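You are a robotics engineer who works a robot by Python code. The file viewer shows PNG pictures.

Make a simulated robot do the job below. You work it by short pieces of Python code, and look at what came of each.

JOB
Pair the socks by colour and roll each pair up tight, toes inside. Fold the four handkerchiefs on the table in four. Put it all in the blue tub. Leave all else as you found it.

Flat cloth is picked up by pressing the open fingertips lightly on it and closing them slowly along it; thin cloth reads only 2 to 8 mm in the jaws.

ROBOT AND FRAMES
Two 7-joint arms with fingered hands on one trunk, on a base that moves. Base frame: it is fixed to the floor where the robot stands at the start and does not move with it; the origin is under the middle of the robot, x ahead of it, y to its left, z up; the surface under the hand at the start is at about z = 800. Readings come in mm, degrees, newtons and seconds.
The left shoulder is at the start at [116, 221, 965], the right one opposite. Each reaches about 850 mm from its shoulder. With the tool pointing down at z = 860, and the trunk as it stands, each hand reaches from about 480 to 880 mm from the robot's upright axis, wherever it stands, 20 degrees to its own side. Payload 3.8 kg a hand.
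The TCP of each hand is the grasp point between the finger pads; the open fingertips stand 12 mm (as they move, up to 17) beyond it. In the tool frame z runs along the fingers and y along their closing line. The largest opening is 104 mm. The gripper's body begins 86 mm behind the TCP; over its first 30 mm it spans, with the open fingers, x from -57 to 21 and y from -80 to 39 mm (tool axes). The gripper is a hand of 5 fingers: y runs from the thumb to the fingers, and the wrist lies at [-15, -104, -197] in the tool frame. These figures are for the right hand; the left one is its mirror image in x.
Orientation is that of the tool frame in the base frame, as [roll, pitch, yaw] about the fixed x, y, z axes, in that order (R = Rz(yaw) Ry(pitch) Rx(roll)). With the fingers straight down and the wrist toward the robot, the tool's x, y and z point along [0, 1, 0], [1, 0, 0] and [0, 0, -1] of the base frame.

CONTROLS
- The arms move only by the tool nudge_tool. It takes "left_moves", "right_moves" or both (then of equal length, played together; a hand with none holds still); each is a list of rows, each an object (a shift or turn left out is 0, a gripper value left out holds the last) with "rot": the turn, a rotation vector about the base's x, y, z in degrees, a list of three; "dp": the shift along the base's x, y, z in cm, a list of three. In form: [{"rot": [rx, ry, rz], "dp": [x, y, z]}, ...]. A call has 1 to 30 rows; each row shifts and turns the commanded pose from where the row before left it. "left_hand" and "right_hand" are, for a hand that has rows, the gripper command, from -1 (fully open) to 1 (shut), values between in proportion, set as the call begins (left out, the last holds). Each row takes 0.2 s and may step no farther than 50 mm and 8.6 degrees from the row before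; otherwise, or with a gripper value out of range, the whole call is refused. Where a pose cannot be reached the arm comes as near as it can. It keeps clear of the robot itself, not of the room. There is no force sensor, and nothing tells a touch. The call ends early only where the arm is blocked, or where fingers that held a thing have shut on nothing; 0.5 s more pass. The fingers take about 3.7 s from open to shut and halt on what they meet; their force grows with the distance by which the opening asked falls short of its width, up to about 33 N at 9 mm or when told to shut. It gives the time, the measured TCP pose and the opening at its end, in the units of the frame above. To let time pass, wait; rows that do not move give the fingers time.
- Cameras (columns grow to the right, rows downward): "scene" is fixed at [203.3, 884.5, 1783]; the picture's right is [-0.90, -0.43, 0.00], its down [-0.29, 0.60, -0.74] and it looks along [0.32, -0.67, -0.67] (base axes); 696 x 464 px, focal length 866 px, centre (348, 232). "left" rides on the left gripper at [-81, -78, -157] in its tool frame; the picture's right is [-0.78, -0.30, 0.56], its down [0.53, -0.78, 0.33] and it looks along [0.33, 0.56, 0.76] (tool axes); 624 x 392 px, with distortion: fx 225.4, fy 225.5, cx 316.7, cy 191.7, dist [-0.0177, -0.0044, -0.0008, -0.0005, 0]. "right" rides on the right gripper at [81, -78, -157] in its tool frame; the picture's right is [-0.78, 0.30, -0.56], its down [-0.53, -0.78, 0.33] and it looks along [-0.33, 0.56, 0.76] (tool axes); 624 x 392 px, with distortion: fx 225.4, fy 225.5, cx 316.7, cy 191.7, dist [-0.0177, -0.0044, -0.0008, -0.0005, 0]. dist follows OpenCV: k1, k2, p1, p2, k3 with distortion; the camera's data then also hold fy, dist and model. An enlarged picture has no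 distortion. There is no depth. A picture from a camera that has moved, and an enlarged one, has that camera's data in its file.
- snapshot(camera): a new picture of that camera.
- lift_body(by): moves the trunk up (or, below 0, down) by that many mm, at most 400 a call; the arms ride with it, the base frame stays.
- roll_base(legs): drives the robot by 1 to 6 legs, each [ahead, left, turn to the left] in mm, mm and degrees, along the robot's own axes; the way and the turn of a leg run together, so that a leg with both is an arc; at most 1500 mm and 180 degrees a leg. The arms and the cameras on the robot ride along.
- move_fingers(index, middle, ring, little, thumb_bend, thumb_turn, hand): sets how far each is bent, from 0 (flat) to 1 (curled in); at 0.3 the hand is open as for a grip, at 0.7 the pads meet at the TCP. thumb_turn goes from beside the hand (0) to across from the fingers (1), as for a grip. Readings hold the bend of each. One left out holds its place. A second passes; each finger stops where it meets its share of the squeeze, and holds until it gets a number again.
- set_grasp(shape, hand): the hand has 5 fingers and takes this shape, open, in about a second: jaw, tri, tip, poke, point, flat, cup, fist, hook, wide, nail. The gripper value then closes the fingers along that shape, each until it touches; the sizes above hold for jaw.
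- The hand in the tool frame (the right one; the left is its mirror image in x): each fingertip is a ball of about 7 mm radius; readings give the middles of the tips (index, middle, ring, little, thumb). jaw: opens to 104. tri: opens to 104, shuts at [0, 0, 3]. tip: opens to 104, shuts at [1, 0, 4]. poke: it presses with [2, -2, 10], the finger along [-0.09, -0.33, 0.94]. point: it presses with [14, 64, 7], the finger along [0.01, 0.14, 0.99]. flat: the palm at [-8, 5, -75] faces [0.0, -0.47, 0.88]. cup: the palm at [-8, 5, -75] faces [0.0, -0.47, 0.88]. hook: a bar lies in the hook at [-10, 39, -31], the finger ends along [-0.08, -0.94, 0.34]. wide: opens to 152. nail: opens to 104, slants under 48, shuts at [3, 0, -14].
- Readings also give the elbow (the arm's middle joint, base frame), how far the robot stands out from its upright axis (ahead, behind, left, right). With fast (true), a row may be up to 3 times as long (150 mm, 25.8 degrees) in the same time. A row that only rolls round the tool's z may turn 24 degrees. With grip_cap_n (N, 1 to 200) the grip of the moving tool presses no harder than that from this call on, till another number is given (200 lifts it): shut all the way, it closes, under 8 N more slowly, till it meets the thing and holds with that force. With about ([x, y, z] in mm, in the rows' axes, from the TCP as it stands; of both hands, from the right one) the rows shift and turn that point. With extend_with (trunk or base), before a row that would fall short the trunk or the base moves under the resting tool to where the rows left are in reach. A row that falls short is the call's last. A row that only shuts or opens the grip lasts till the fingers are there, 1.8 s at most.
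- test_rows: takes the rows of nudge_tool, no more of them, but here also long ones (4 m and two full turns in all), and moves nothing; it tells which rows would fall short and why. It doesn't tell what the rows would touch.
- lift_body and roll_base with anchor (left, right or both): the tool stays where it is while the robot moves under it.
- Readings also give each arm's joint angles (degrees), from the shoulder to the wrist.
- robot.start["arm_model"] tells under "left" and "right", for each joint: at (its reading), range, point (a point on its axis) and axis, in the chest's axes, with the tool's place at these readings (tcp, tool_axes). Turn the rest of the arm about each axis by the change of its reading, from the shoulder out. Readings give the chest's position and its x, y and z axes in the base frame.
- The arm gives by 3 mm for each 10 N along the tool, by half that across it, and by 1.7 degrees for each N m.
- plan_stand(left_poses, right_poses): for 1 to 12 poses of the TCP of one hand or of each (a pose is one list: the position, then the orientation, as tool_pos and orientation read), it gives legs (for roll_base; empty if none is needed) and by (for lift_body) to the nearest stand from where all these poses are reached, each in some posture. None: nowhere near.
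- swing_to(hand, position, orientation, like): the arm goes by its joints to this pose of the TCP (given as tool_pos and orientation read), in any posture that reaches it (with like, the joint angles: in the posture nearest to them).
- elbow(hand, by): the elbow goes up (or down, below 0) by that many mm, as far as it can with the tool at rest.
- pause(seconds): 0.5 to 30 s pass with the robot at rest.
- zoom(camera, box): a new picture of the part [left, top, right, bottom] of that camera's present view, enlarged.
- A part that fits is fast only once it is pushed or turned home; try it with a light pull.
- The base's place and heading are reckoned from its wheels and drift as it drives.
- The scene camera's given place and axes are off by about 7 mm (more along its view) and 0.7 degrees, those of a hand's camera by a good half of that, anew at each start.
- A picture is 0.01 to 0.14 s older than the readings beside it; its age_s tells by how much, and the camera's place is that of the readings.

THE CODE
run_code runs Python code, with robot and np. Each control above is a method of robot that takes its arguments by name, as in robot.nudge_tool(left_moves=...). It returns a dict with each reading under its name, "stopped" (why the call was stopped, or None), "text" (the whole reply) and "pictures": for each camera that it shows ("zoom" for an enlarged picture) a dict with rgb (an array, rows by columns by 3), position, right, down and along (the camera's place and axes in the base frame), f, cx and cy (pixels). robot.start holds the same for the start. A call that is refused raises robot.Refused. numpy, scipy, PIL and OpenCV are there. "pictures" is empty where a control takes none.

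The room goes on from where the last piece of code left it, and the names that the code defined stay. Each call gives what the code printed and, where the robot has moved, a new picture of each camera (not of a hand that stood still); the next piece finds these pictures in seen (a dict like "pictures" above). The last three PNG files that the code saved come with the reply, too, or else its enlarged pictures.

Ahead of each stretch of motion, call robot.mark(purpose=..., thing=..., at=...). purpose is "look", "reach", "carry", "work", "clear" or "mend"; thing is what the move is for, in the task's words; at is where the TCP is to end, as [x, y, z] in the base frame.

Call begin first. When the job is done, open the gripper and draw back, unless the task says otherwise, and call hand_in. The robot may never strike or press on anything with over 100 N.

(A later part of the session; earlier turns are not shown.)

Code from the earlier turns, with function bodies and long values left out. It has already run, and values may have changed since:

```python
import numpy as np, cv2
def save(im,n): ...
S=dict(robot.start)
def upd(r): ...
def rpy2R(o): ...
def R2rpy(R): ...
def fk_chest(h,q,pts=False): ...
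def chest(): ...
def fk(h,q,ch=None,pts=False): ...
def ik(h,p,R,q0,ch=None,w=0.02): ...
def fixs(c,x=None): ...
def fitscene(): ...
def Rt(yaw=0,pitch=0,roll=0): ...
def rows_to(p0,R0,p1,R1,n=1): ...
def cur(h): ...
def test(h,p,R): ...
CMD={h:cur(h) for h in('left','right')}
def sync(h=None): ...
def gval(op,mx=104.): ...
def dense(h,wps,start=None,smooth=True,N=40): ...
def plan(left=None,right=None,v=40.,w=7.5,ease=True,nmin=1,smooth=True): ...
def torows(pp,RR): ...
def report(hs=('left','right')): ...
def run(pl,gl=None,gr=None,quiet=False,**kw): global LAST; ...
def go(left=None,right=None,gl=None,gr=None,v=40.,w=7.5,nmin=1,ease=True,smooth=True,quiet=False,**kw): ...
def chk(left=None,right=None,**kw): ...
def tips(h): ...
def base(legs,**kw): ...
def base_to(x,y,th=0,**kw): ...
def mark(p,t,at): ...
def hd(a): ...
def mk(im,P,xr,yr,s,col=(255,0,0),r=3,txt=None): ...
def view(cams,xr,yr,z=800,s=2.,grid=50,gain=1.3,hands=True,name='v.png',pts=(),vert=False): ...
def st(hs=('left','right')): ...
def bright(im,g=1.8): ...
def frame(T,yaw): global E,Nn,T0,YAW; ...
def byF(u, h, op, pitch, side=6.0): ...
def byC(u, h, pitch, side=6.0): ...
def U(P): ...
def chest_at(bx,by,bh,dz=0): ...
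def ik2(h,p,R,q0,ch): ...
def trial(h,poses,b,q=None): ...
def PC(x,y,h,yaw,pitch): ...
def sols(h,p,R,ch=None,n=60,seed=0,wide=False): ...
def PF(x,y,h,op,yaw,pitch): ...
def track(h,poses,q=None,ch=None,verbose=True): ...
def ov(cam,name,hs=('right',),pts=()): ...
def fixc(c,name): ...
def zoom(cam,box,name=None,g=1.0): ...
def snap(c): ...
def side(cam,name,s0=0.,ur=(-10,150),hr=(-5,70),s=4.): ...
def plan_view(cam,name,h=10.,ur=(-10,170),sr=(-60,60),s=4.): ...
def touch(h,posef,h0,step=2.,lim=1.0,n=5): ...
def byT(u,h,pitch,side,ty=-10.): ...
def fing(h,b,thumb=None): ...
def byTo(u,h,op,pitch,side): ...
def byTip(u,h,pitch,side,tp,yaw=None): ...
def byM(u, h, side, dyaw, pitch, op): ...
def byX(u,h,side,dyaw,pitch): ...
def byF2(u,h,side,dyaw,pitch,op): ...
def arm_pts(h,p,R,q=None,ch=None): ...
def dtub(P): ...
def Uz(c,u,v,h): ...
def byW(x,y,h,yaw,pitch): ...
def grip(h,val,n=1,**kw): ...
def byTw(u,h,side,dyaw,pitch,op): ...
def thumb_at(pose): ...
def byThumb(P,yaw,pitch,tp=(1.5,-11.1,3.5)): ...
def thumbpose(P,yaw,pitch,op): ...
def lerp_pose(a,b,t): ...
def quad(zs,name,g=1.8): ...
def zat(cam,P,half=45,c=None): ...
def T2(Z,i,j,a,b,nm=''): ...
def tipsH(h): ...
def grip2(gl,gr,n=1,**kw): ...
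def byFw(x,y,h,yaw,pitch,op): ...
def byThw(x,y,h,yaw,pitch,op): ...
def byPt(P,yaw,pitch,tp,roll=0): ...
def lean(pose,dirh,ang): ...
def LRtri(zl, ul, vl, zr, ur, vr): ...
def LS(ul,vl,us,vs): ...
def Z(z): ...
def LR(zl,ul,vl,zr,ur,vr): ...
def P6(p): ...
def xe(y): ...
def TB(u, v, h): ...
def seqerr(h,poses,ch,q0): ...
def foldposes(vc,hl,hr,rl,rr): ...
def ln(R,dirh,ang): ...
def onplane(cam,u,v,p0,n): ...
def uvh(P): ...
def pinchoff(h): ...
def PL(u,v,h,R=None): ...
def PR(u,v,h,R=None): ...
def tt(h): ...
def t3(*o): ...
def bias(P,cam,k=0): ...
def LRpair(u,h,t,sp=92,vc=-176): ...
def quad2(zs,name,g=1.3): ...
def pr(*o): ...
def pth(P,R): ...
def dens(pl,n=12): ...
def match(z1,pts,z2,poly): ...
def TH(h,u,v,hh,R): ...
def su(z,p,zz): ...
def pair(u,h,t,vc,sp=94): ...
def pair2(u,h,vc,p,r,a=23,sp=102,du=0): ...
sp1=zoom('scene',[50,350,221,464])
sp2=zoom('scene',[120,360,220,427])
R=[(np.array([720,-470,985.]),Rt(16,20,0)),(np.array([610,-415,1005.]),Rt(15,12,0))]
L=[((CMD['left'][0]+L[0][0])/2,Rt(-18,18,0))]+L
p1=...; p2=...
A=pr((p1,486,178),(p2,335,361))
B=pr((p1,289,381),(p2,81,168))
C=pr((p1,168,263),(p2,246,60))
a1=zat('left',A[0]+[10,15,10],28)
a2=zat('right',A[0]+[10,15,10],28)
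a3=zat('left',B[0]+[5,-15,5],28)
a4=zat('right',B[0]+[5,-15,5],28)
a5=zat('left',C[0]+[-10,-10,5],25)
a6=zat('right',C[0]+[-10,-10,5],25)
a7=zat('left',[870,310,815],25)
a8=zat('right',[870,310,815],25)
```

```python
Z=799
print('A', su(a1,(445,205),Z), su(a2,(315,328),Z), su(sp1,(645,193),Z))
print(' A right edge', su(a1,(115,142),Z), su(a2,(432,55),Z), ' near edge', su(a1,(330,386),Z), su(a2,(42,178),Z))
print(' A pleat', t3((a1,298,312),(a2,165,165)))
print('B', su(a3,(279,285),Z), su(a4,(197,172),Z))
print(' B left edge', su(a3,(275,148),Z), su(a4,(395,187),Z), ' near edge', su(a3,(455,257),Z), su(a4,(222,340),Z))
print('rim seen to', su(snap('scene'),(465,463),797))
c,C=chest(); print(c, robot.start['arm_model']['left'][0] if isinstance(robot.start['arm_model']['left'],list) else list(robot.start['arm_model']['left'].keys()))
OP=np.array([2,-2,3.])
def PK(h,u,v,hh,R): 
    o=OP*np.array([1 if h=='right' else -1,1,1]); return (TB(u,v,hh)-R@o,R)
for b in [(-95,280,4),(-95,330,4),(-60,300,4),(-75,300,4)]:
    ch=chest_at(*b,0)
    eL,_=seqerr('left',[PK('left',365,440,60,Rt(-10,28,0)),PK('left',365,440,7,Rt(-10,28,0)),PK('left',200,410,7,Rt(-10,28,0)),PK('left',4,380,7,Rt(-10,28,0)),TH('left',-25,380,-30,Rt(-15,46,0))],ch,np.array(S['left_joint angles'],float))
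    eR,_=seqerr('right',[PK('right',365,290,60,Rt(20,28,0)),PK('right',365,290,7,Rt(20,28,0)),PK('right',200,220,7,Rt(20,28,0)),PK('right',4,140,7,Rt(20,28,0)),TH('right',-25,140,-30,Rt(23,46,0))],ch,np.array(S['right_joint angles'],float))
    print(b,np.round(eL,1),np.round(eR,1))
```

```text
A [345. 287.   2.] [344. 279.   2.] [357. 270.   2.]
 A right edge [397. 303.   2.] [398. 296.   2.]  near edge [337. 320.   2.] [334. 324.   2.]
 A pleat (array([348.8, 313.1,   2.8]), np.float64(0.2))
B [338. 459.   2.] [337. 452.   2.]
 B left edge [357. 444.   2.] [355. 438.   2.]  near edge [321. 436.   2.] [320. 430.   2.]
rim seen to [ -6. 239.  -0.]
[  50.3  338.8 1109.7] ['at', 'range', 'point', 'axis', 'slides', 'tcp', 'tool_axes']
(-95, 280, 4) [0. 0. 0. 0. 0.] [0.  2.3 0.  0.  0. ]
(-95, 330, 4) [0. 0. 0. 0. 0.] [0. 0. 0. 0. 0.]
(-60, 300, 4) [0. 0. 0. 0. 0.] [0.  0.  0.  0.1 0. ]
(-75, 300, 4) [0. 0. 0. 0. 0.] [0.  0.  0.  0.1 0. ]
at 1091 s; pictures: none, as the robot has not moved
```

```python
mark('reach','pink handkerchief',TB(355,365,60))
base_to(-80,315,4,anchor='both'); sync('left'); sync('right')
for h in ('left','right'): upd(robot.set_grasp(shape='poke',hand=h))
for h in ('left','right'): print(np.round(tt(h),1).tolist())
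report()
RLp=Rt(-14,27,0); RRp=Rt(22,27,0)
L=[PK('left',338,440,75,RLp)]; R=[PK('right',358,296,75,RRp)]
if chk(L,R,v=30):
    go(left=L,right=R,v=30)
    for h in ('left','right'): print(np.round(tt(h),1).tolist()); print(np.round([uvh(p) for p in tips(h)]).tolist())
    a1=zat('right',TB(352,300,5),70); a2=zat('left',TB(342,440,5),70); a3=zat('left',TB(352,300,5),45); a4=zat('right',TB(342,440,5),45)
    quad([a1,a2,a3,a4],'q.png',2.0)
```

```text
base [-78.6, 307.3, 4.2] None
[[-2.7, 0.1, 2.5], [8.6, -3.9, -47.0], [24.8, -6.7, -55.1], [37.7, -9.5, -61.9], [-6.5, -3.3, -40.7]]
[[2.3, 4.4, 4.4], [-8.9, -4.1, -46.8], [-25.8, -6.7, -50.3], [-38.6, -7.6, -55.9], [10.3, 1.3, -38.5]]
left: tcp [ 604.2  488.7 1020.4] err [-0.4  0.4  0.3] rot [0. 0. 0.] open 0.0 elbow [ 195.  716. 1147.] q [112  40 -91  82  74 -53  32]
right: tcp [ 621.9  247.9 1006.2] err [-0.5  0.3  0.2] rot [0. 0. 0.] open 0.0 elbow [ 265.  -31. 1081.] q [ 94  34 -67  83  54 -66  35]
7 rows: every row is in reach
left fingertips at the last pose, as now bent (base frame): [[692.0, 464.0, 873.0], [669.0, 481.0, 916.0], [667.0, 498.0, 922.0], [665.0, 511.0, 927.0], [669.0, 466.0, 911.0]]
right fingertips at the last pose, as now bent (base frame): [[725.0, 324.0, 874.0], [702.0, 303.0, 915.0], [704.0, 287.0, 917.0], [704.0, 273.0, 922.0], [702.0, 324.0, 911.0]]
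left: tcp [690.7 466.2 875.7] err [-0.8  0.2  0.1] rot [-0.2  0.1  0.1] open 0.0 elbow [ 226.  669. 1061.] q [ 92  29 -93  64  43 -24  48]
right: tcp [721.4 320.4 875.4] err [-0.7  0.5 -0.2] rot [-0.2  0.2  0.2] open 0.0 elbow [ 280.   62. 1019.] q [ 82  15 -70  51  39 -30  31]
[[-2.7, 0.1, 2.5], [8.6, -3.9, -47.0], [24.8, -6.7, -55.1], [37.7, -9.5, -61.9], [-6.5, -3.3, -40.7]]
[[338.0, 439.0, 76.0], [317.0, 458.0, 119.0], [316.0, 475.0, 125.0], [315.0, 489.0, 130.0], [316.0, 443.0, 114.0]]
[[1.4, -0.3, 2.5], [-9.1, -4.0, -47.4], [-25.0, -6.8, -55.7], [-37.2, -8.7, -61.0], [6.1, -3.0, -40.9]]
[[359.0, 296.0, 76.0], [338.0, 278.0, 119.0], [336.0, 262.0, 125.0], [336.0, 249.0, 129.0], [336.0, 294.0, 114.0]]
624 388
at 1099 s; pictures: scene, right, left, q.png
```

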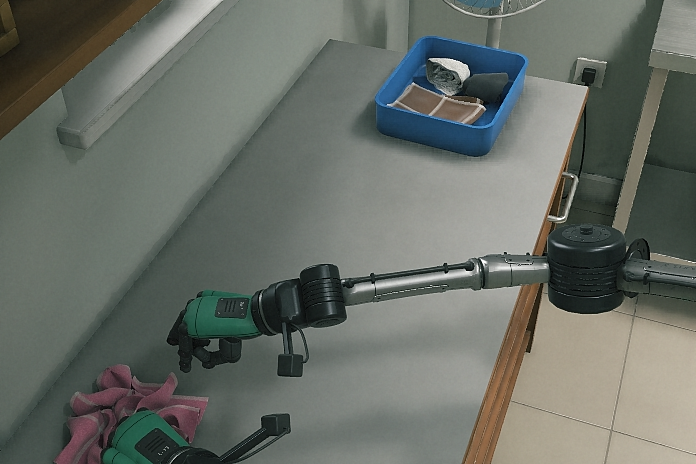

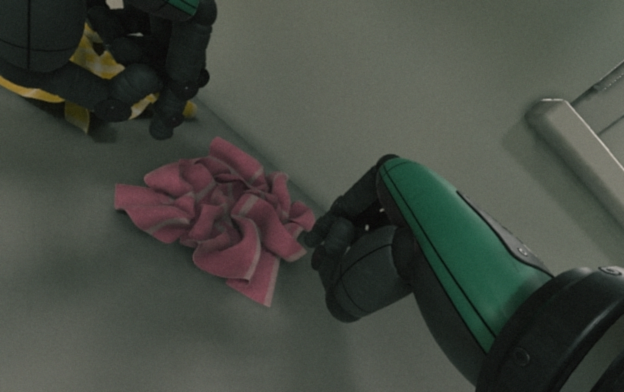

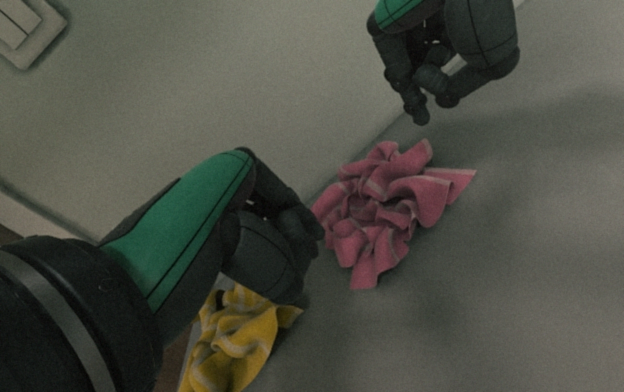

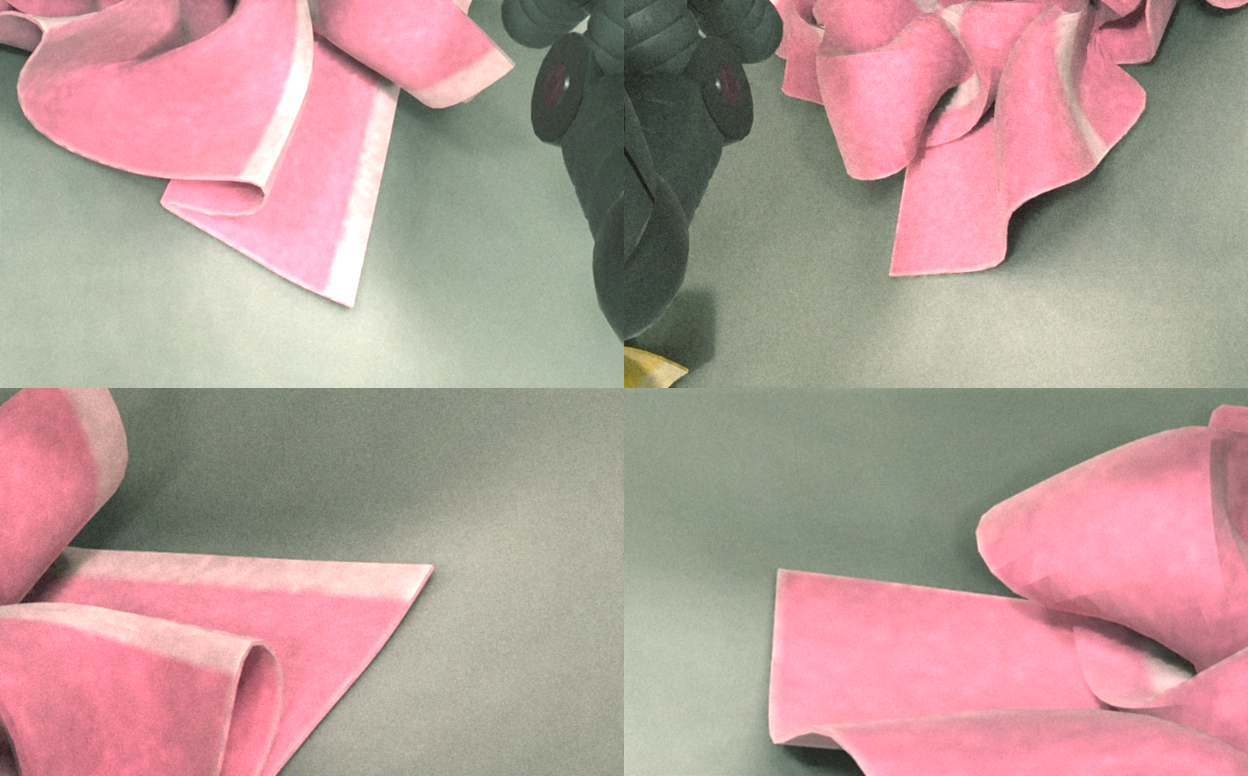

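```python
print('A', su(a1,(352,307),Z), su(a3,(433,178),Z), 'right edge', su(a1,(398,92),Z),'near edge', su(a1,(162,204),Z))
print(' pleat crest', t3((a1,262,185),(a3,255,252)), [su(a1,(262,185),zz) for zz in (812,820)],[su(a1,(308,60),zz) for zz in (820,830)])
print('B', su(a2,(267,275),Z), su(a4,(155,182),Z),'left edge', su(a2,(283,165),Z),su(a4,(400,210),Z),'near edge', su(a2,(368,268),Z),su(a4,(148,352),Z))
print(' overhang tip', t3((a2,240,179),(a4,353,140)), 'ridge',t3((a2,385,215),(a4,205,338)))
```

```text
A [339. 280.   2.] [343. 289.   2.] right edge [394. 297.   2.] near edge [328. 325.   2.]
 pleat crest (array([346.7, 312.3,   6.3]), np.float64(2.9)) [array([336., 312.,  15.]), array([330., 313.,  23.])] [array([362., 322.,  23.]), array([352., 322.,  33.])]
B [336. 460.   2.] [330. 451.   2.] left edge [358. 443.   2.] [351. 436.   2.] near edge [320. 439.   2.] [314. 430.   2.]
 overhang tip (array([360.1, 452.4,   1.1]), np.float64(3.9)) ridge (array([318.8, 427.6,   8.3]), np.float64(3.0))
at 1099 s; pictures: none, as the robot has not moved
```

```python
OPs={h:tt(h)[0] for h in ('left','right')}
def PK(h,u,v,hh,R): return (TB(u,v,hh)-R@OPs[h],R)
mark('reach','pink handkerchief',TB(350,368,7))
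L=[PK('left',340,434,26,RLp),PK('left',340,434,11,RLp),PK('left',340,434,6,RLp)]
R=[PK('right',359,302,26,RRp),PK('right',359,302,11,RRp),PK('right',359,302,6,RRp)]
go(left=L,right=R,v=[22,10,4])
for h in ('left','right'): print(np.round(tt(h)[0],1), np.round(uvh(tips(h)[0]),1))
a1=zat('right',TB(352,300,5),60); a2=zat('left',TB(342,440,5),60); a3=zat('left',TB(352,300,5),45); a4=zat('right',TB(342,440,5),45)
quad([a1,a2,a3,a4],'q.png',2.0)
```

```text
left: tcp [692.2 461.  805.7] err [-0.3 -0.2  0.5] rot [-0.1  0.2  0.1] open 0.0 elbow [ 227.  647. 1020.] q [ 84  24 -90  56  33 -18  52]
right: tcp [720.6 326.6 805.6] err [-0.6  0.6  0.2] rot [-0.2  0.2  0.2] open 0.0 elbow [274.  88. 996.] q [ 78  10 -72  41  35 -21  34]
[-2.7  0.1  2.5] [339.7 433.8   6.5]
[ 1.4 -0.3  2.5] [358.4 302.6   6.2]
624 388
at 1101 s; pictures: scene, right, left, q.png
```

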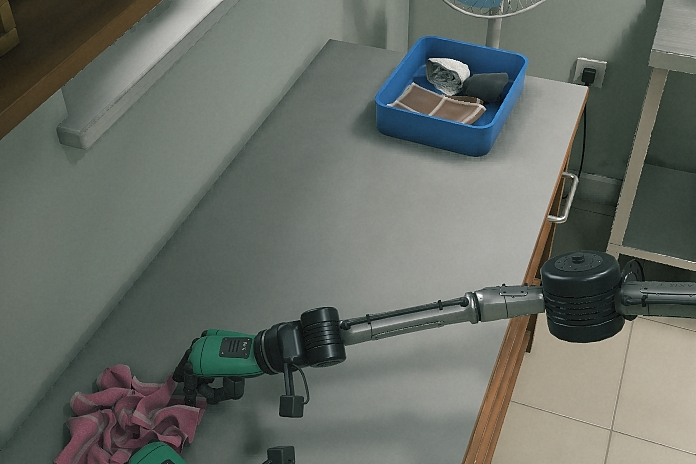

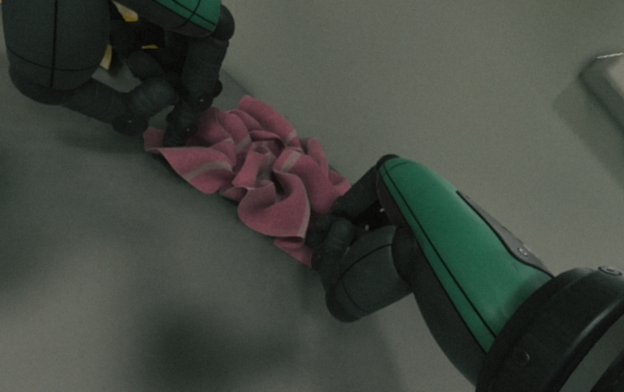

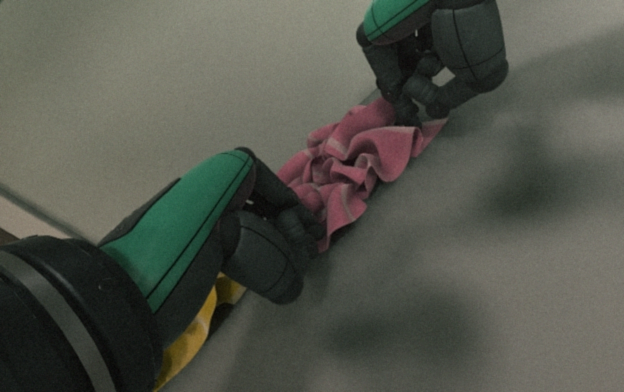

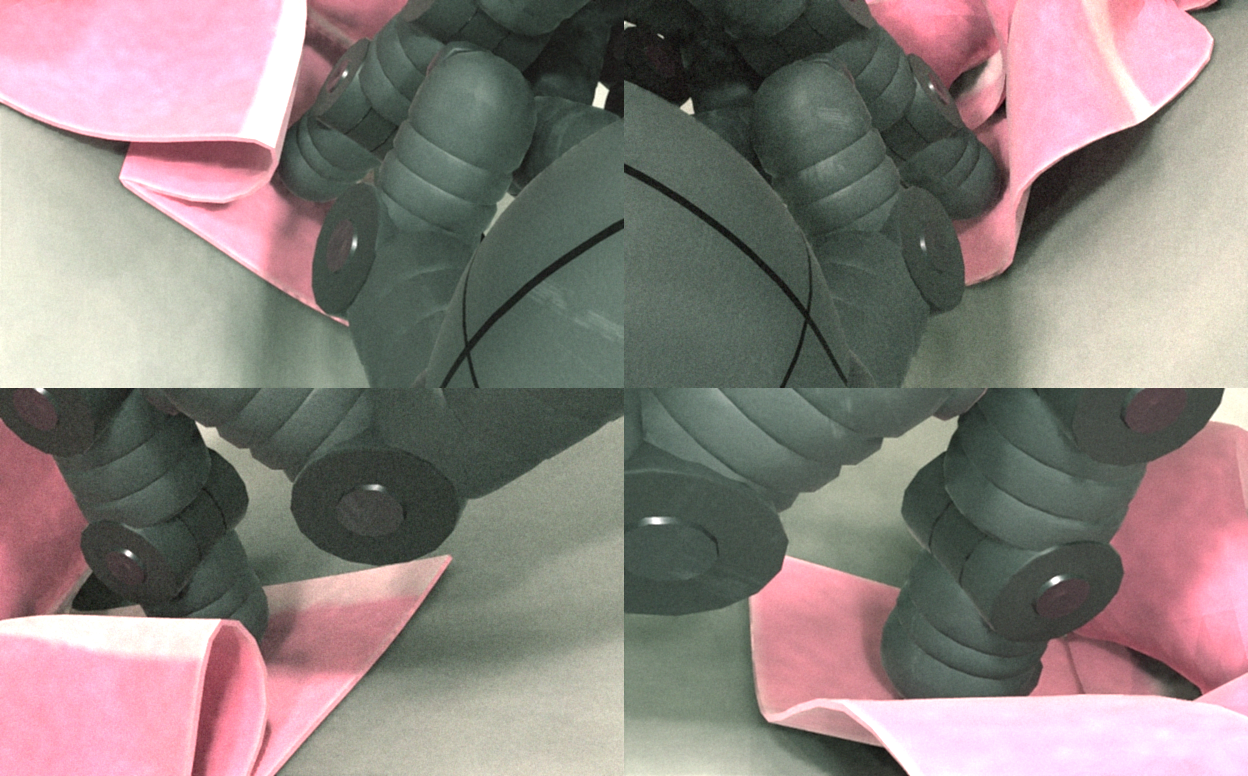

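```python
print('A tip', su(a3,(451,168),Z), su(a1,(350,325),Z))
mark('work','pink handkerchief',TB(280,350,5))
L=[PK('left',340,434,3.5,RLp),PK('left',310,434,3.5,RLp),PK('left',280,430,3.5,RLp)]
R=[PK('right',359,302,3.5,RRp),PK('right',322,286,3.5,RRp),PK('right',285,266,3.5,RRp)]
go(left=L,right=R,v=[3,12,16])
for h in ('left','right'): print(np.round(tt(h)[0],1), np.round(uvh(tips(h)[0]),1))
a1=zat('right',TB(290,280,5),90); a2=zat('left',TB(285,420,5),90); a3=zat('left',TB(285,266,5),55); a4=zat('right',TB(280,430,5),55)
quad([a1,a2,a3,a4],'q.png',2.0)
```

```text
A tip [341. 290.   2.] [338. 285.   2.]
left: tcp [633.2 453.3 805.3] err [0.2 0.4 2.6] rot [-0.  -0.2  0.2] open 0.0 elbow [ 194.  694. 1003.] q [ 77  35 -83  78  18 -29  63]
right: tcp [649.9 285.1 803.2] err [-0.1  0.3  0.3] rot [-0.1  0.1 -0.1] open 0.0 elbow [237. -10. 963.] q [ 67  30 -67  76  19 -32  48]
[-3.2 -6.3 -0.1] [273.6 432.    5.5]
[1.9 0.5 3.2] [285.7 267.1   3.6]
624 388
at 1103 s; pictures: scene, right, left, q.png
```

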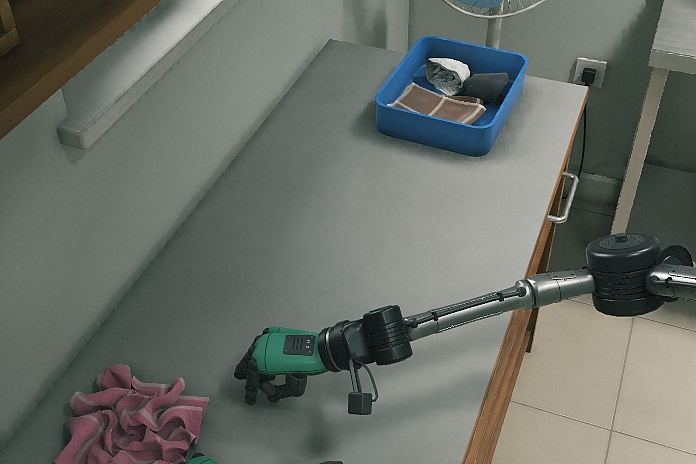

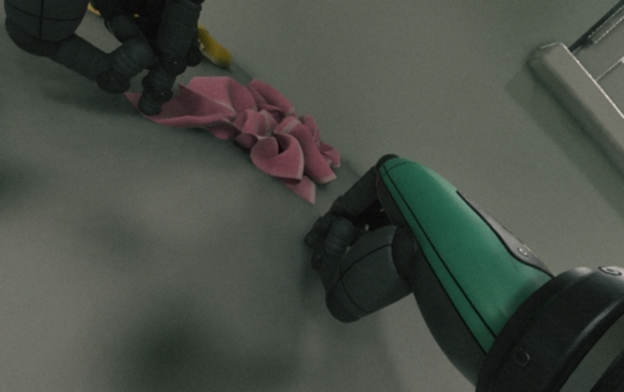

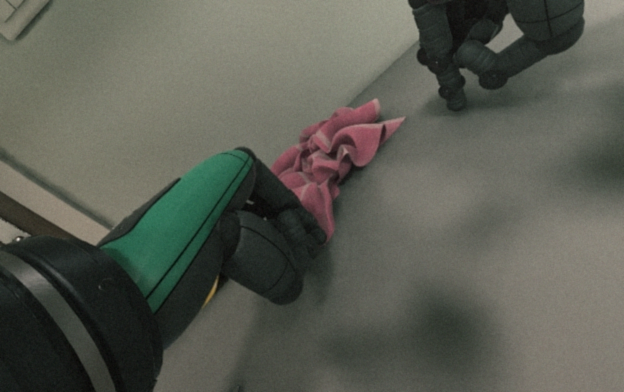

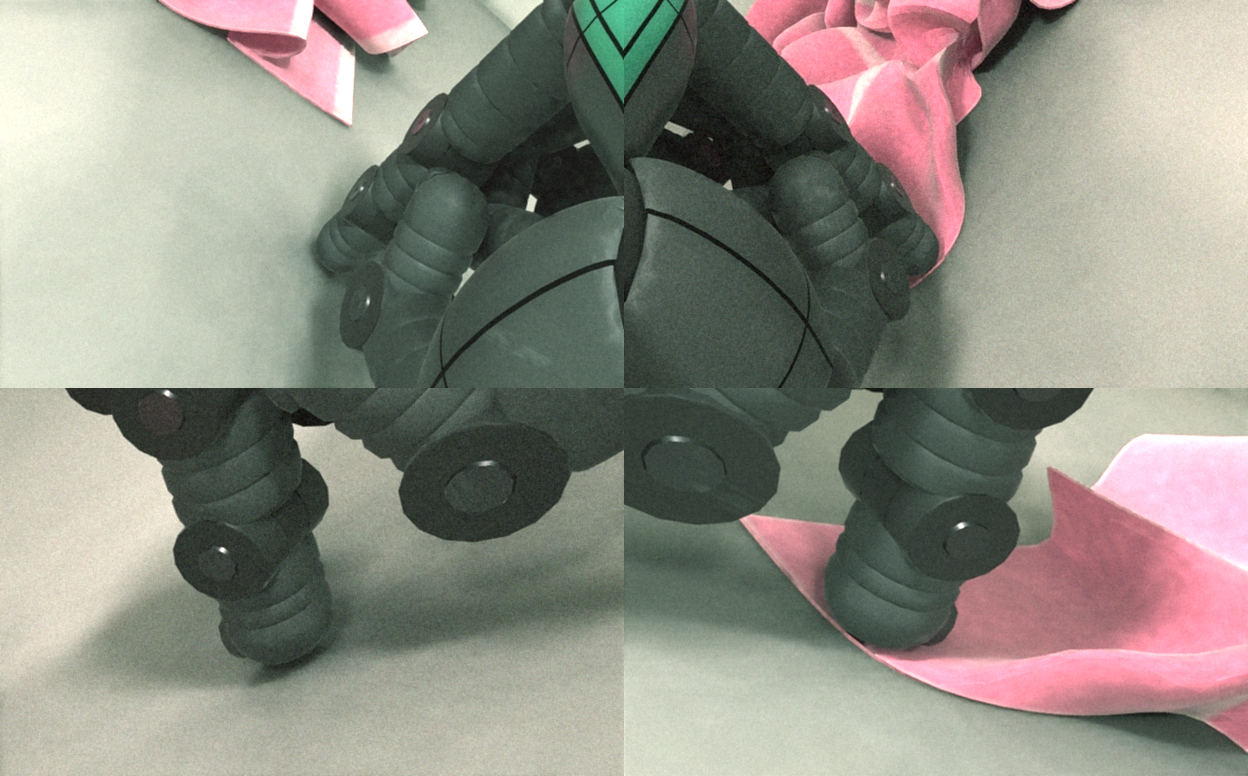

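```python
A_=su(a1,(351,125),Z); print(A_, su(a1,(353,45),Z), su(a1,(228,40),Z))
mark('mend','pink handkerchief',TB(359,302,3))
R=[PK('right',300,272,18,RRp),PK('right',345,294,24,RRp),PK('right',358,301,14,RRp),PK('right',358,301,1.5,RRp)]
go(right=R,v=[16,22,12,6])
for h in ('right',): print(np.round(tt(h)[0],1), np.round(uvh(tips(h)[0]),1))
a1=zat('right',TB(352,300,5),60); a3=zat('left',TB(352,300,5),35); a4=zat('right',TB(272,435,5),35); a5=zat('scene',TB(352,300,5),30)
quad([a1,a3,a4,a5],'q.png',2.0)
```

```text
[337. 281.   2.] [383. 296.   2.] [325. 325.   2.]
right: tcp [719.5 325.5 802.9] err [-0.8  0.5  2. ] rot [-0.1 -0.   0.2] open 0.0 elbow [272.  88. 993.] q [ 77  10 -71  42  34 -21  33]
[1.9 0.5 3.2] [358.1 302.4   3.3]
624 388
at 1106 s; pictures: scene, right, q.png
```

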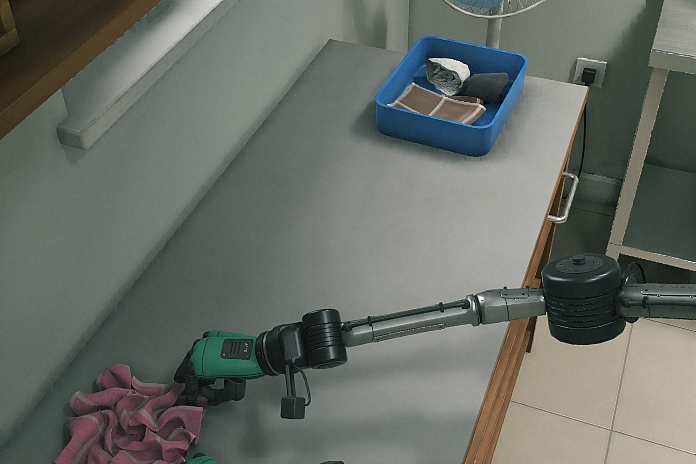

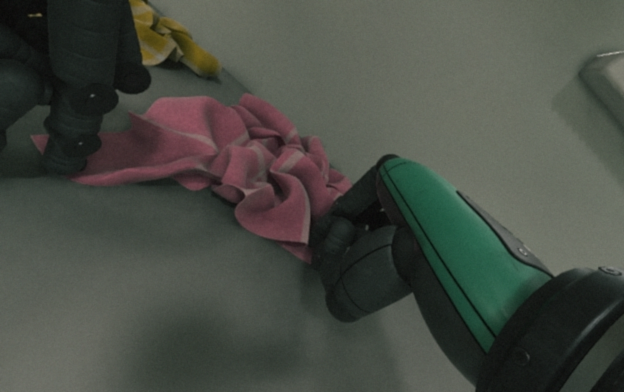

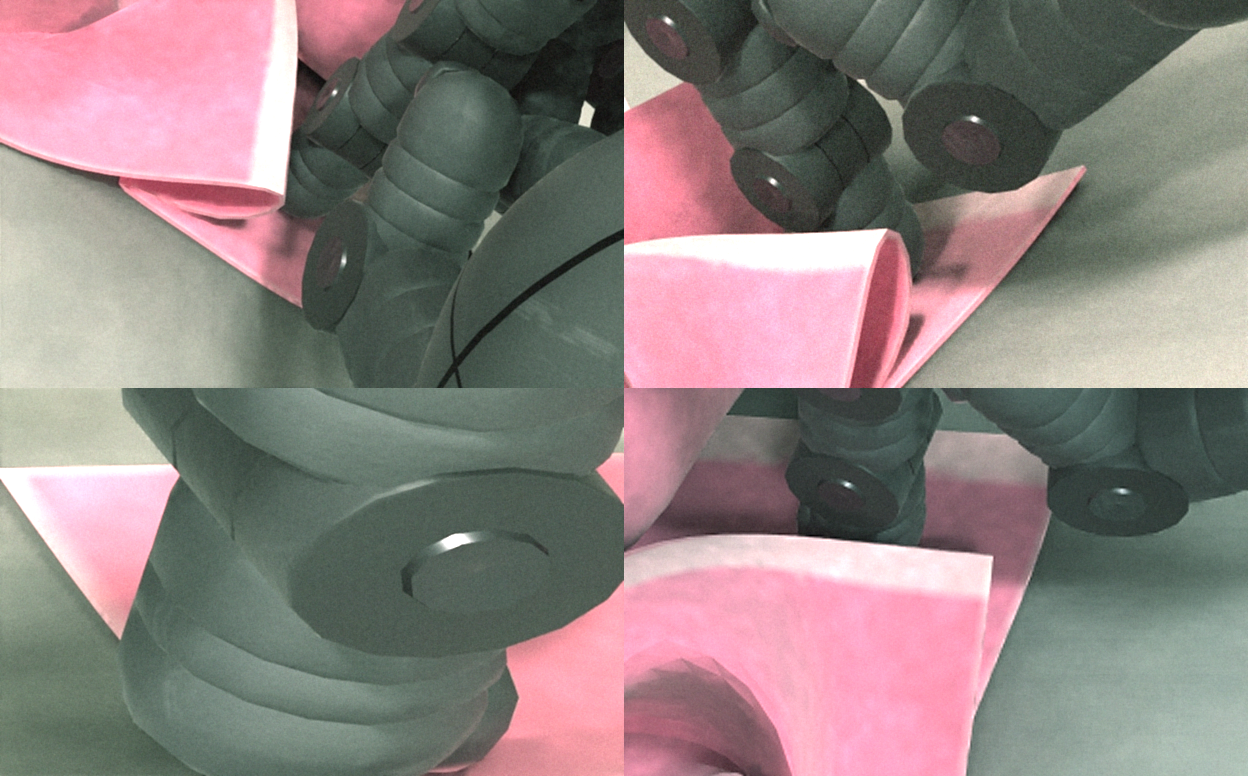

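```python
mark('work','pink handkerchief',TB(170,320,3))
L=[PK('left',279,430,3.5,RLp),PK('left',262,428,3.5,RLp),PK('left',175,414,3.5,RLp)]
R=[PK('right',358,301,0,RRp),PK('right',290,268,0,RRp),PK('right',170,215,0,RRp)]
go(left=L,right=R,v=[3,16,22])
for h in ('left','right'): print(np.round(tt(h)[0],1), np.round(uvh(tips(h)[0]),1))
a1=zat('right',TB(230,300,5),150); a2=zat('scene',TB(230,300,5),110); a3=zat('left',TB(170,215,5),50); a4=zat('right',TB(170,414,5),50)
quad([a1,a2,a3,a4],'q.png',2.0)
```

```text
left: tcp [528.2 429.9 804.4] err [-1.2  0.5  1.7] rot [-0.1  0.   0. ] open 0.0 elbow [146. 737. 986.] q [ 68  46 -80 105   6 -43  72]
right: tcp [539.  227.4 802.7] err [0.  1.9 3.3] rot [ 0.2 -0.2  0.1] open 0.0 elbow [ 161. -104.  957.] q [ 52  50 -61 107  10 -39  57]
[-2.5 -5.7  1.4] [168.5 416.5   3.6]
[1.9 0.5 3.2] [171.  217.7   3.1]
624 388
at 1109 s; pictures: scene, right, left, q.png
```

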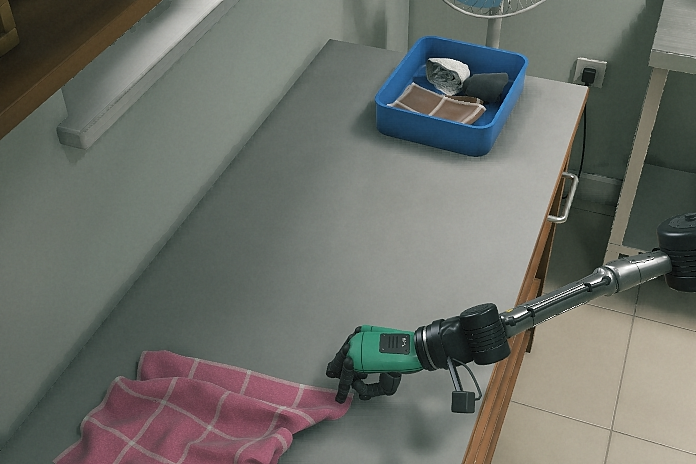

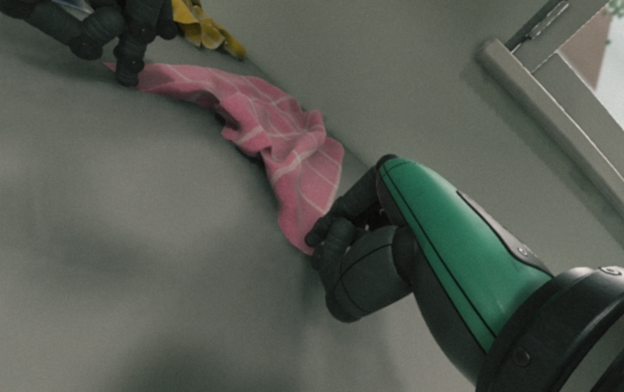

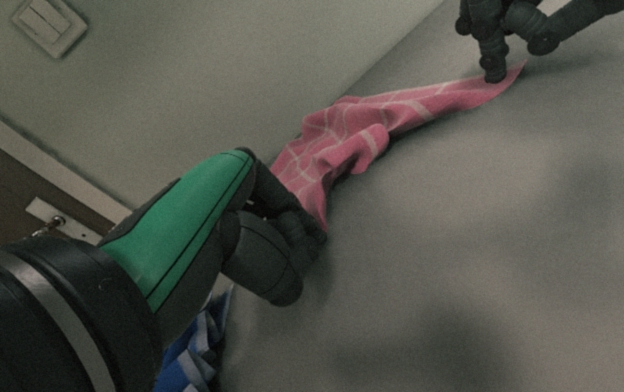

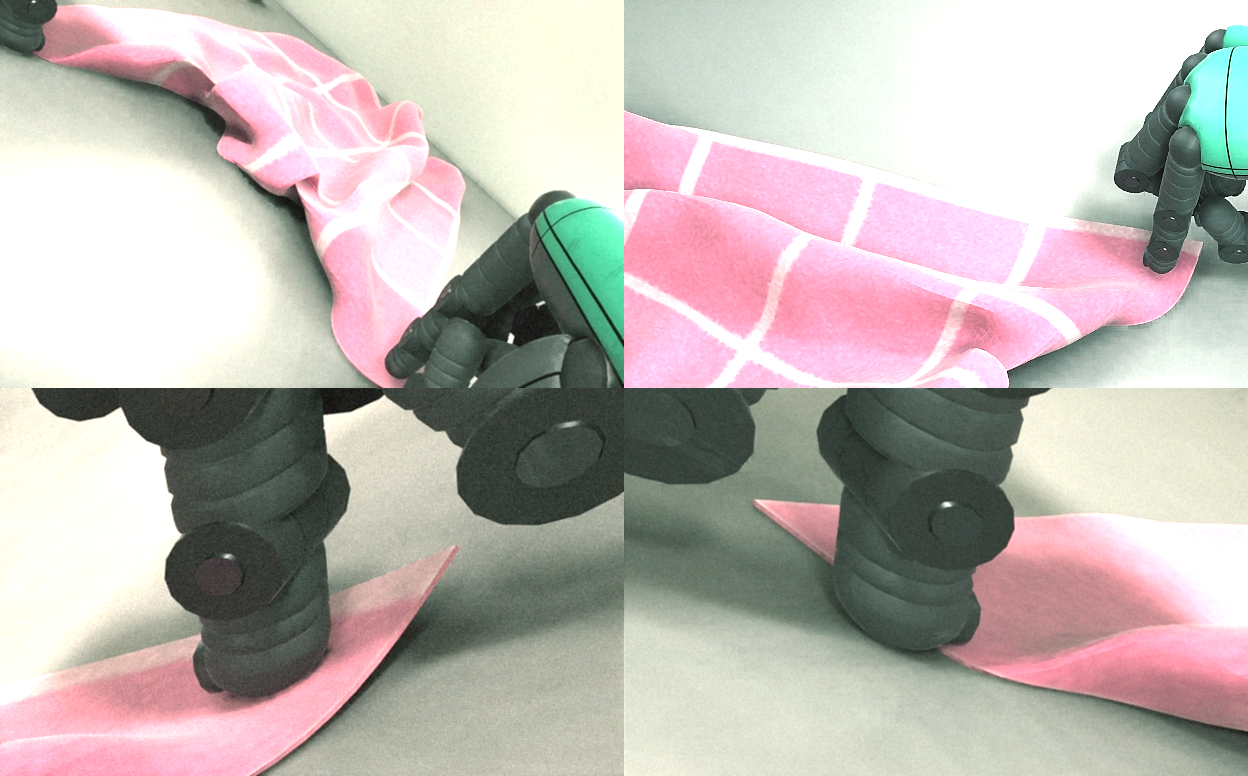

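```python
for zz in (799,803,807):
    print(zz,'tip',su(a4,(130,113),zz),'near edge',su(a4,(208,173),zz),su(a4,(320,260),zz),su(a4,(400,292),zz),su(a4,(620,340),zz),'left edge',su(a4,(400,128),zz),su(a4,(620,135),zz))
print('left fingertip seen by right cam', su(a4,(268,205),797+8), np.round(uvh(tips('left')[0])))
l1=zat('left',TB(185,410,5),70)
quad([l1,zat('right',TB(190,410,5),80)],'q.png',2.0)
```

```text
799 tip [160. 433.   2.] near edge [161. 422.   2.] [164. 405.   2.] [170. 400.   2.] [201. 391.   2.] left edge [204. 440.   2.] [261. 452.   2.]
803 tip [155. 426.   6.] near edge [156. 416.   6.] [158. 400.   6.] [165. 394.   6.] [194. 386.   6.] left edge [197. 434.   6.] [252. 445.   6.]
807 tip [149. 420.  10.] near edge [151. 410.  10.] [153. 394.  10.] [159. 389.  10.] [188. 381.  10.] left edge [190. 427.  10.] [243. 438.  10.]
left fingertip seen by right cam [157. 407.   8.] [168. 416.   4.]
624 388
at 1109 s; pictures: q.png
```

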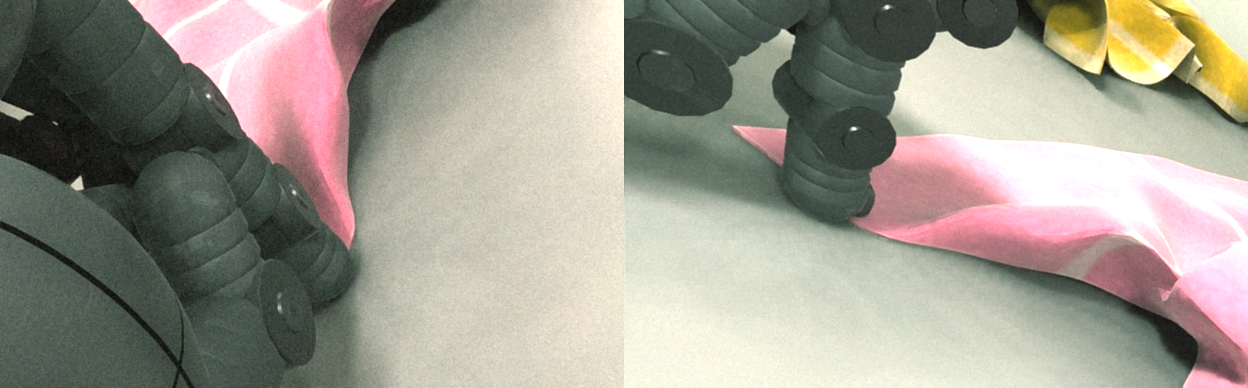

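```python
mark('mend','pink handkerchief',TB(190,420,3))
RLp=Rt(-14,33,0)
OPs['left']=tt('left')[0]
go(left=[PK('left',170,417,18,Rt(-14,30,0)),PK('left',189,420,16,RLp),PK('left',190,420,1,RLp)],v=[12,14,8])
print(np.round(tt('left')[0],1), np.round(uvh(tips('left')[0]),1))
quad([zat('left',TB(185,410,5),70),zat('right',TB(190,420,5),50)],'q.png',2.0)
```

```text
left: tcp [548.2 435.5 804.3] err [-0.8  0.5  2. ] rot [-0. -0. -0.] open 0.0 elbow [140. 733. 971.] q [ 64  45 -76 102  -5 -38  77]
[-3.7 -0.5  3. ] [193.9 417.8   4.5]
624 388
at 1110 s; pictures: scene, left, q.png
```

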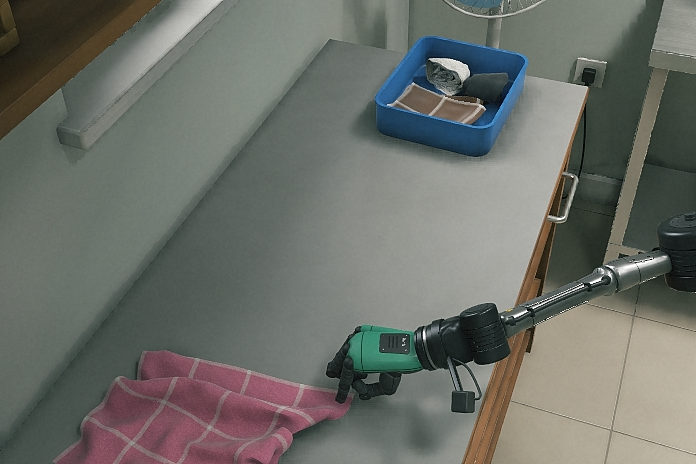

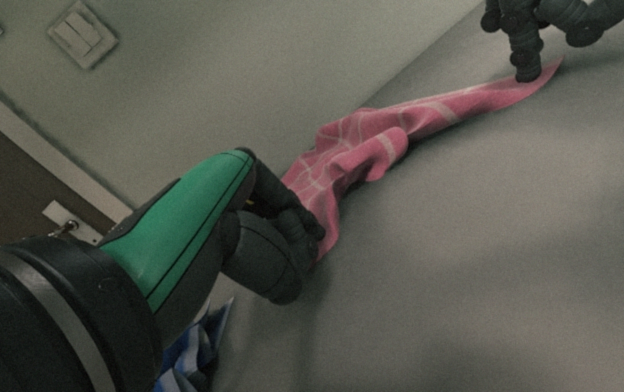

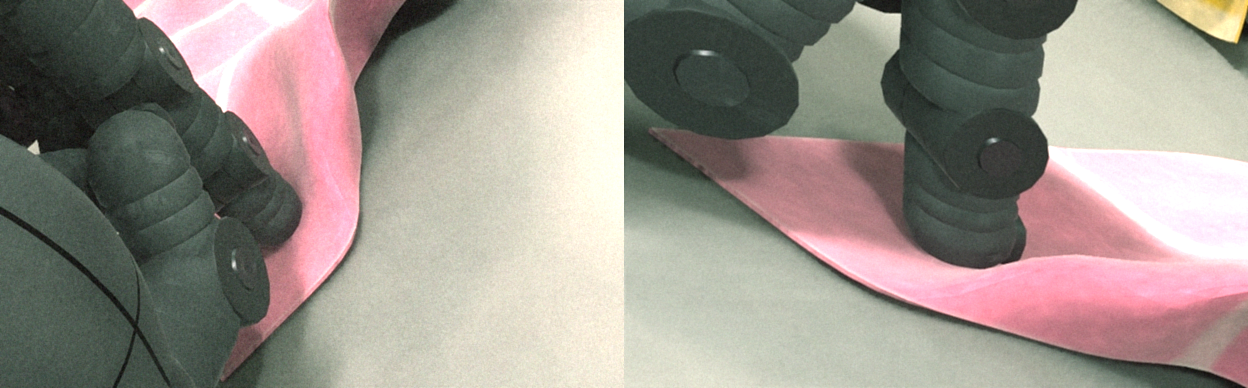

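```python
mark('work','pink handkerchief',TB(35,255,3))
L=[PK('left',120,402,0.5,RLp),PK('left',36,384,0.5,RLp)]
R=[PK('right',112,172,0.5,RRp),PK('right',36,126,0.5,RRp)]
if chk(L,R,v=22):
    go(left=L,right=R,v=22)
for h in ('left','right'): print(np.round(tt(h)[0],1), np.round(uvh(tips(h)[0]),1))
a1=zat('left',TB(30,380,5),80); a2=zat('scene',TB(130,200,5),170); a3=zat('left',TB(30,130,5),45); a4=zat('right',TB(30,380,5),45)
quad([a1,a2,a3,a4],'q.png',1.7)
```

```text
9 rows: every row is in reach
left fingertips at the last pose, as now bent (base frame): [[397.0, 385.0, 799.0], [371.0, 404.0, 840.0], [369.0, 421.0, 845.0], [366.0, 434.0, 850.0], [371.0, 389.0, 835.0]]
right fingertips at the last pose, as now bent (base frame): [[412.0, 130.0, 798.0], [391.0, 110.0, 840.0], [391.0, 93.0, 846.0], [392.0, 80.0, 850.0], [389.0, 125.0, 835.0]]
left: tcp [397.4 388.7 803.8] err [-0.5  0.7  2. ] rot [-0.  -0.1 -0. ] open 0.0 elbow [ 91. 754. 950.] q [ 52  52 -79 130 -20 -59  82]
right: tcp [412.9 129.  803.9] err [1.2 2.  4. ] rot [ 0.4 -0.4 -0.1] open 0.0 elbow [  55. -191. 1053.] q [ 27  83 -50 133 -12 -32  86]
[-1.6  1.4  3.5] [ 42.5 383.4   4.6]
[2.  2.1 2.7] [ 39.3 129.2   5.5]
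624 388
at 1113 s; pictures: scene, right, left, q.png
```

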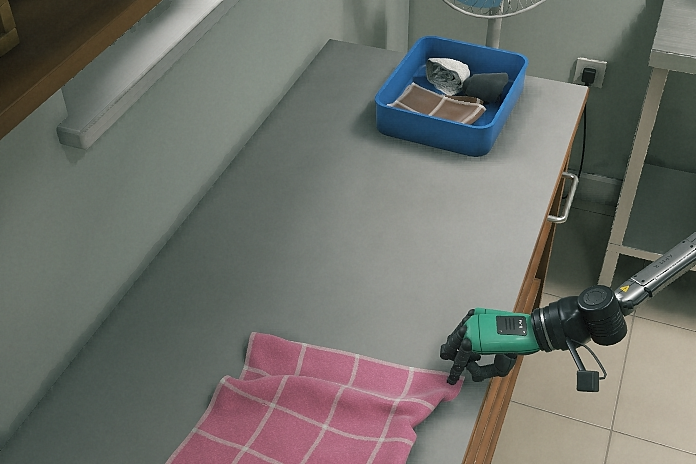

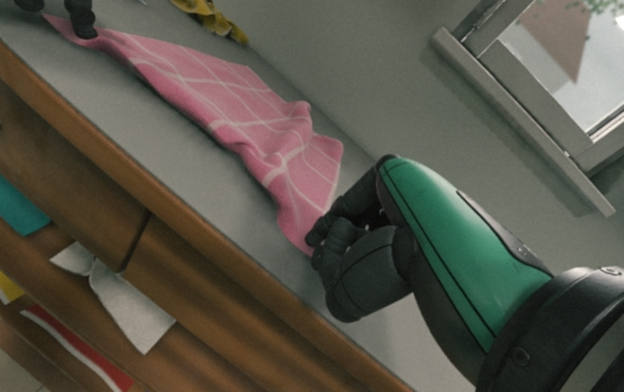

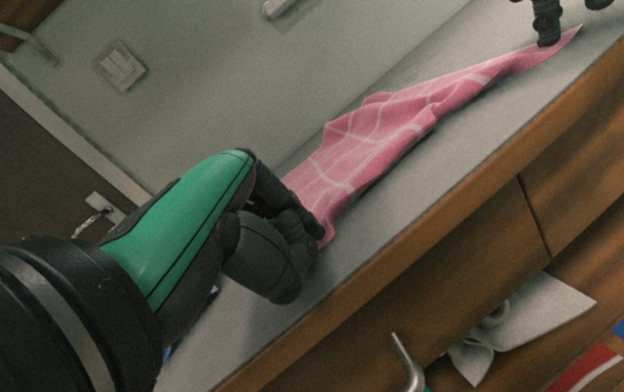

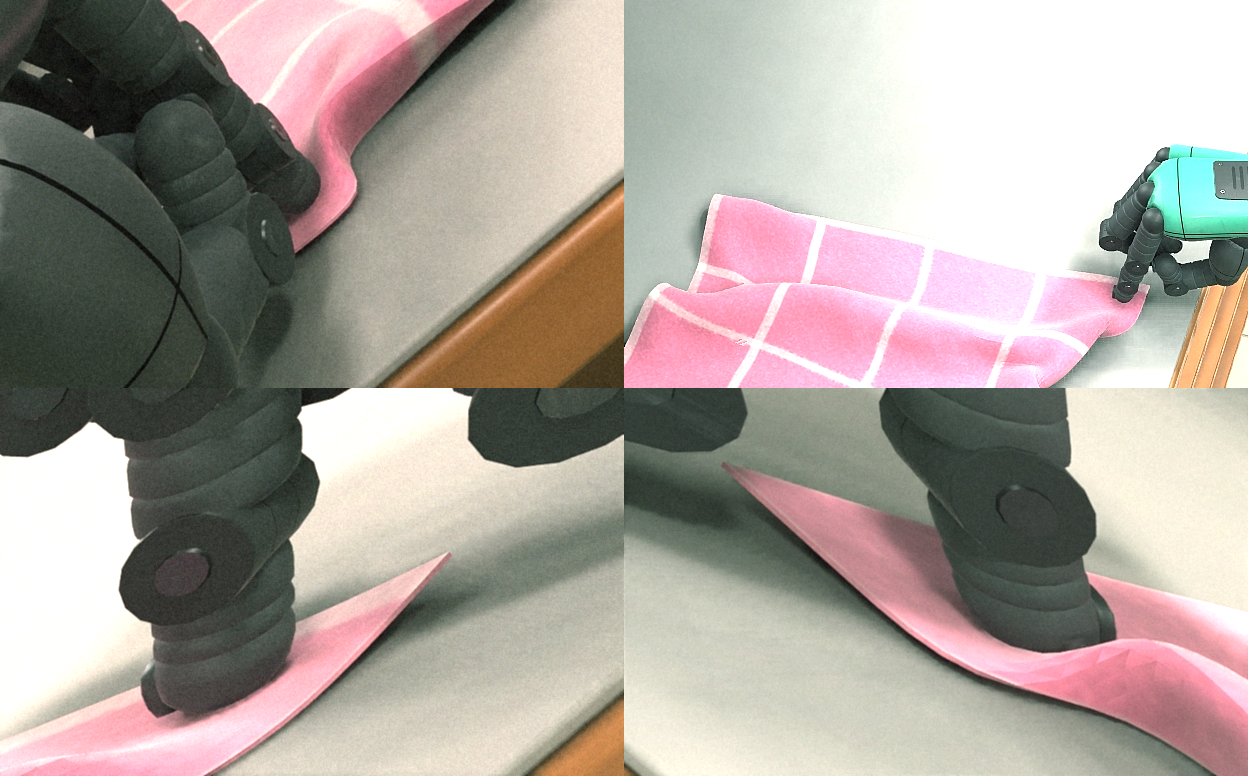

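```python
cl=snap('left'); cr=snap('right'); cs=snap('scene')
print('rim L',su(a1,(385,383),797),su(a1,(622,176),797),'rim near right finger',su(a3,(530,383),797),su(a3,(620,315),797))
print('rim R',[su(cr,p,797).tolist() for p in [(0,40),(150,182),(300,305),(420,390)]], 'rim L',[su(cl,p,797).tolist() for p in [(222,390),(400,232),(620,38)]])
print('A tip',t3((a3,450,166),(a2,524,288)),'B tip',[su(a4,(100,77),zz).tolist() for zz in (799,803,807)])
print('scene: far right',su(a2,(92,195),Z),'A',su(a2,(524,288),803),'finger',su(a2,(497,293),804),'rim',su(a2,(550,385),797),su(a2,(580,292),797))
print('stripes',[su(a2,p,Z).tolist() for p in [(196,222),(304,247),(413,272)]])
```

```text
rim L [-22. 384.   0.] [-20. 335.   0.] rim near right finger [-20. 180.   0.] [-21. 170.   0.]
rim R [[-21.0, 362.0, 0.0], [-23.0, 233.0, 0.0], [-19.0, 115.0, 0.0], [-8.0, 2.0, 0.0]] rim L [[-27.0, 481.0, 0.0], [-20.0, 337.0, 0.0], [-19.0, 157.0, 0.0]]
A tip (array([35.6, 97.5, -9. ]), np.float64(0.1)) B tip [[22.0, 404.0, 2.0], [17.0, 395.0, 6.0], [12.0, 387.0, 10.0]]
scene: far right [354. 139.   2.] A [ 33. 109.   6.] finger [ 49. 121.   7.] rim [ -4. 176.   0.] [-3. 94.  0.]
stripes [[272.0, 135.0, 2.0], [190.0, 128.0, 2.0], [111.0, 121.0, 2.0]]
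at 1113 s; pictures: none, as the robot has not moved
```

```python
mark('work','pink handkerchief',TB(-16,255,3))
c0={h:(CMD[h][0].copy(),CMD[h][1].copy()) for h in ('left','right')}
base_to(-150,262,4,anchor='both'); 
for h in ('left','right'): print(np.round(cur(h)[0]-c0[h][0],1), np.round(uvh(tips(h)[0]),1))
report()
cl=snap('left'); cr=snap('right')
a1=zat('left',TB(30,380,5),80); a3=zat('left',TB(30,130,5),45); a4=zat('right',TB(30,380,5),45); a2=zat('right',TB(30,130,5),80)
quad([a1,a2,a3,a4],'q.png',1.7)
```

```text
base [-149.6, 261.2, 4.1] None
[-1.4 -0.2  1.6] [ 42.4 382.    3.9]
[0.3 0.8 4. ] [ 34.5 127.8   3.8]
left: tcp [396.5 387.8 803.4] err [0. 0. 0.] rot [0. 0. 0.] open 0.0 elbow [ 28. 717. 971.] q [ 57  54 -76 119 -12 -46  81]
right: tcp [412.  127.8 803.9] err [0. 0. 0.] rot [0. 0. 0.] open 0.0 elbow [  38. -201.  988.] q [ 43  65 -57 120   6 -36  64]
624 388
at 1116 s; pictures: scene, q.png
```

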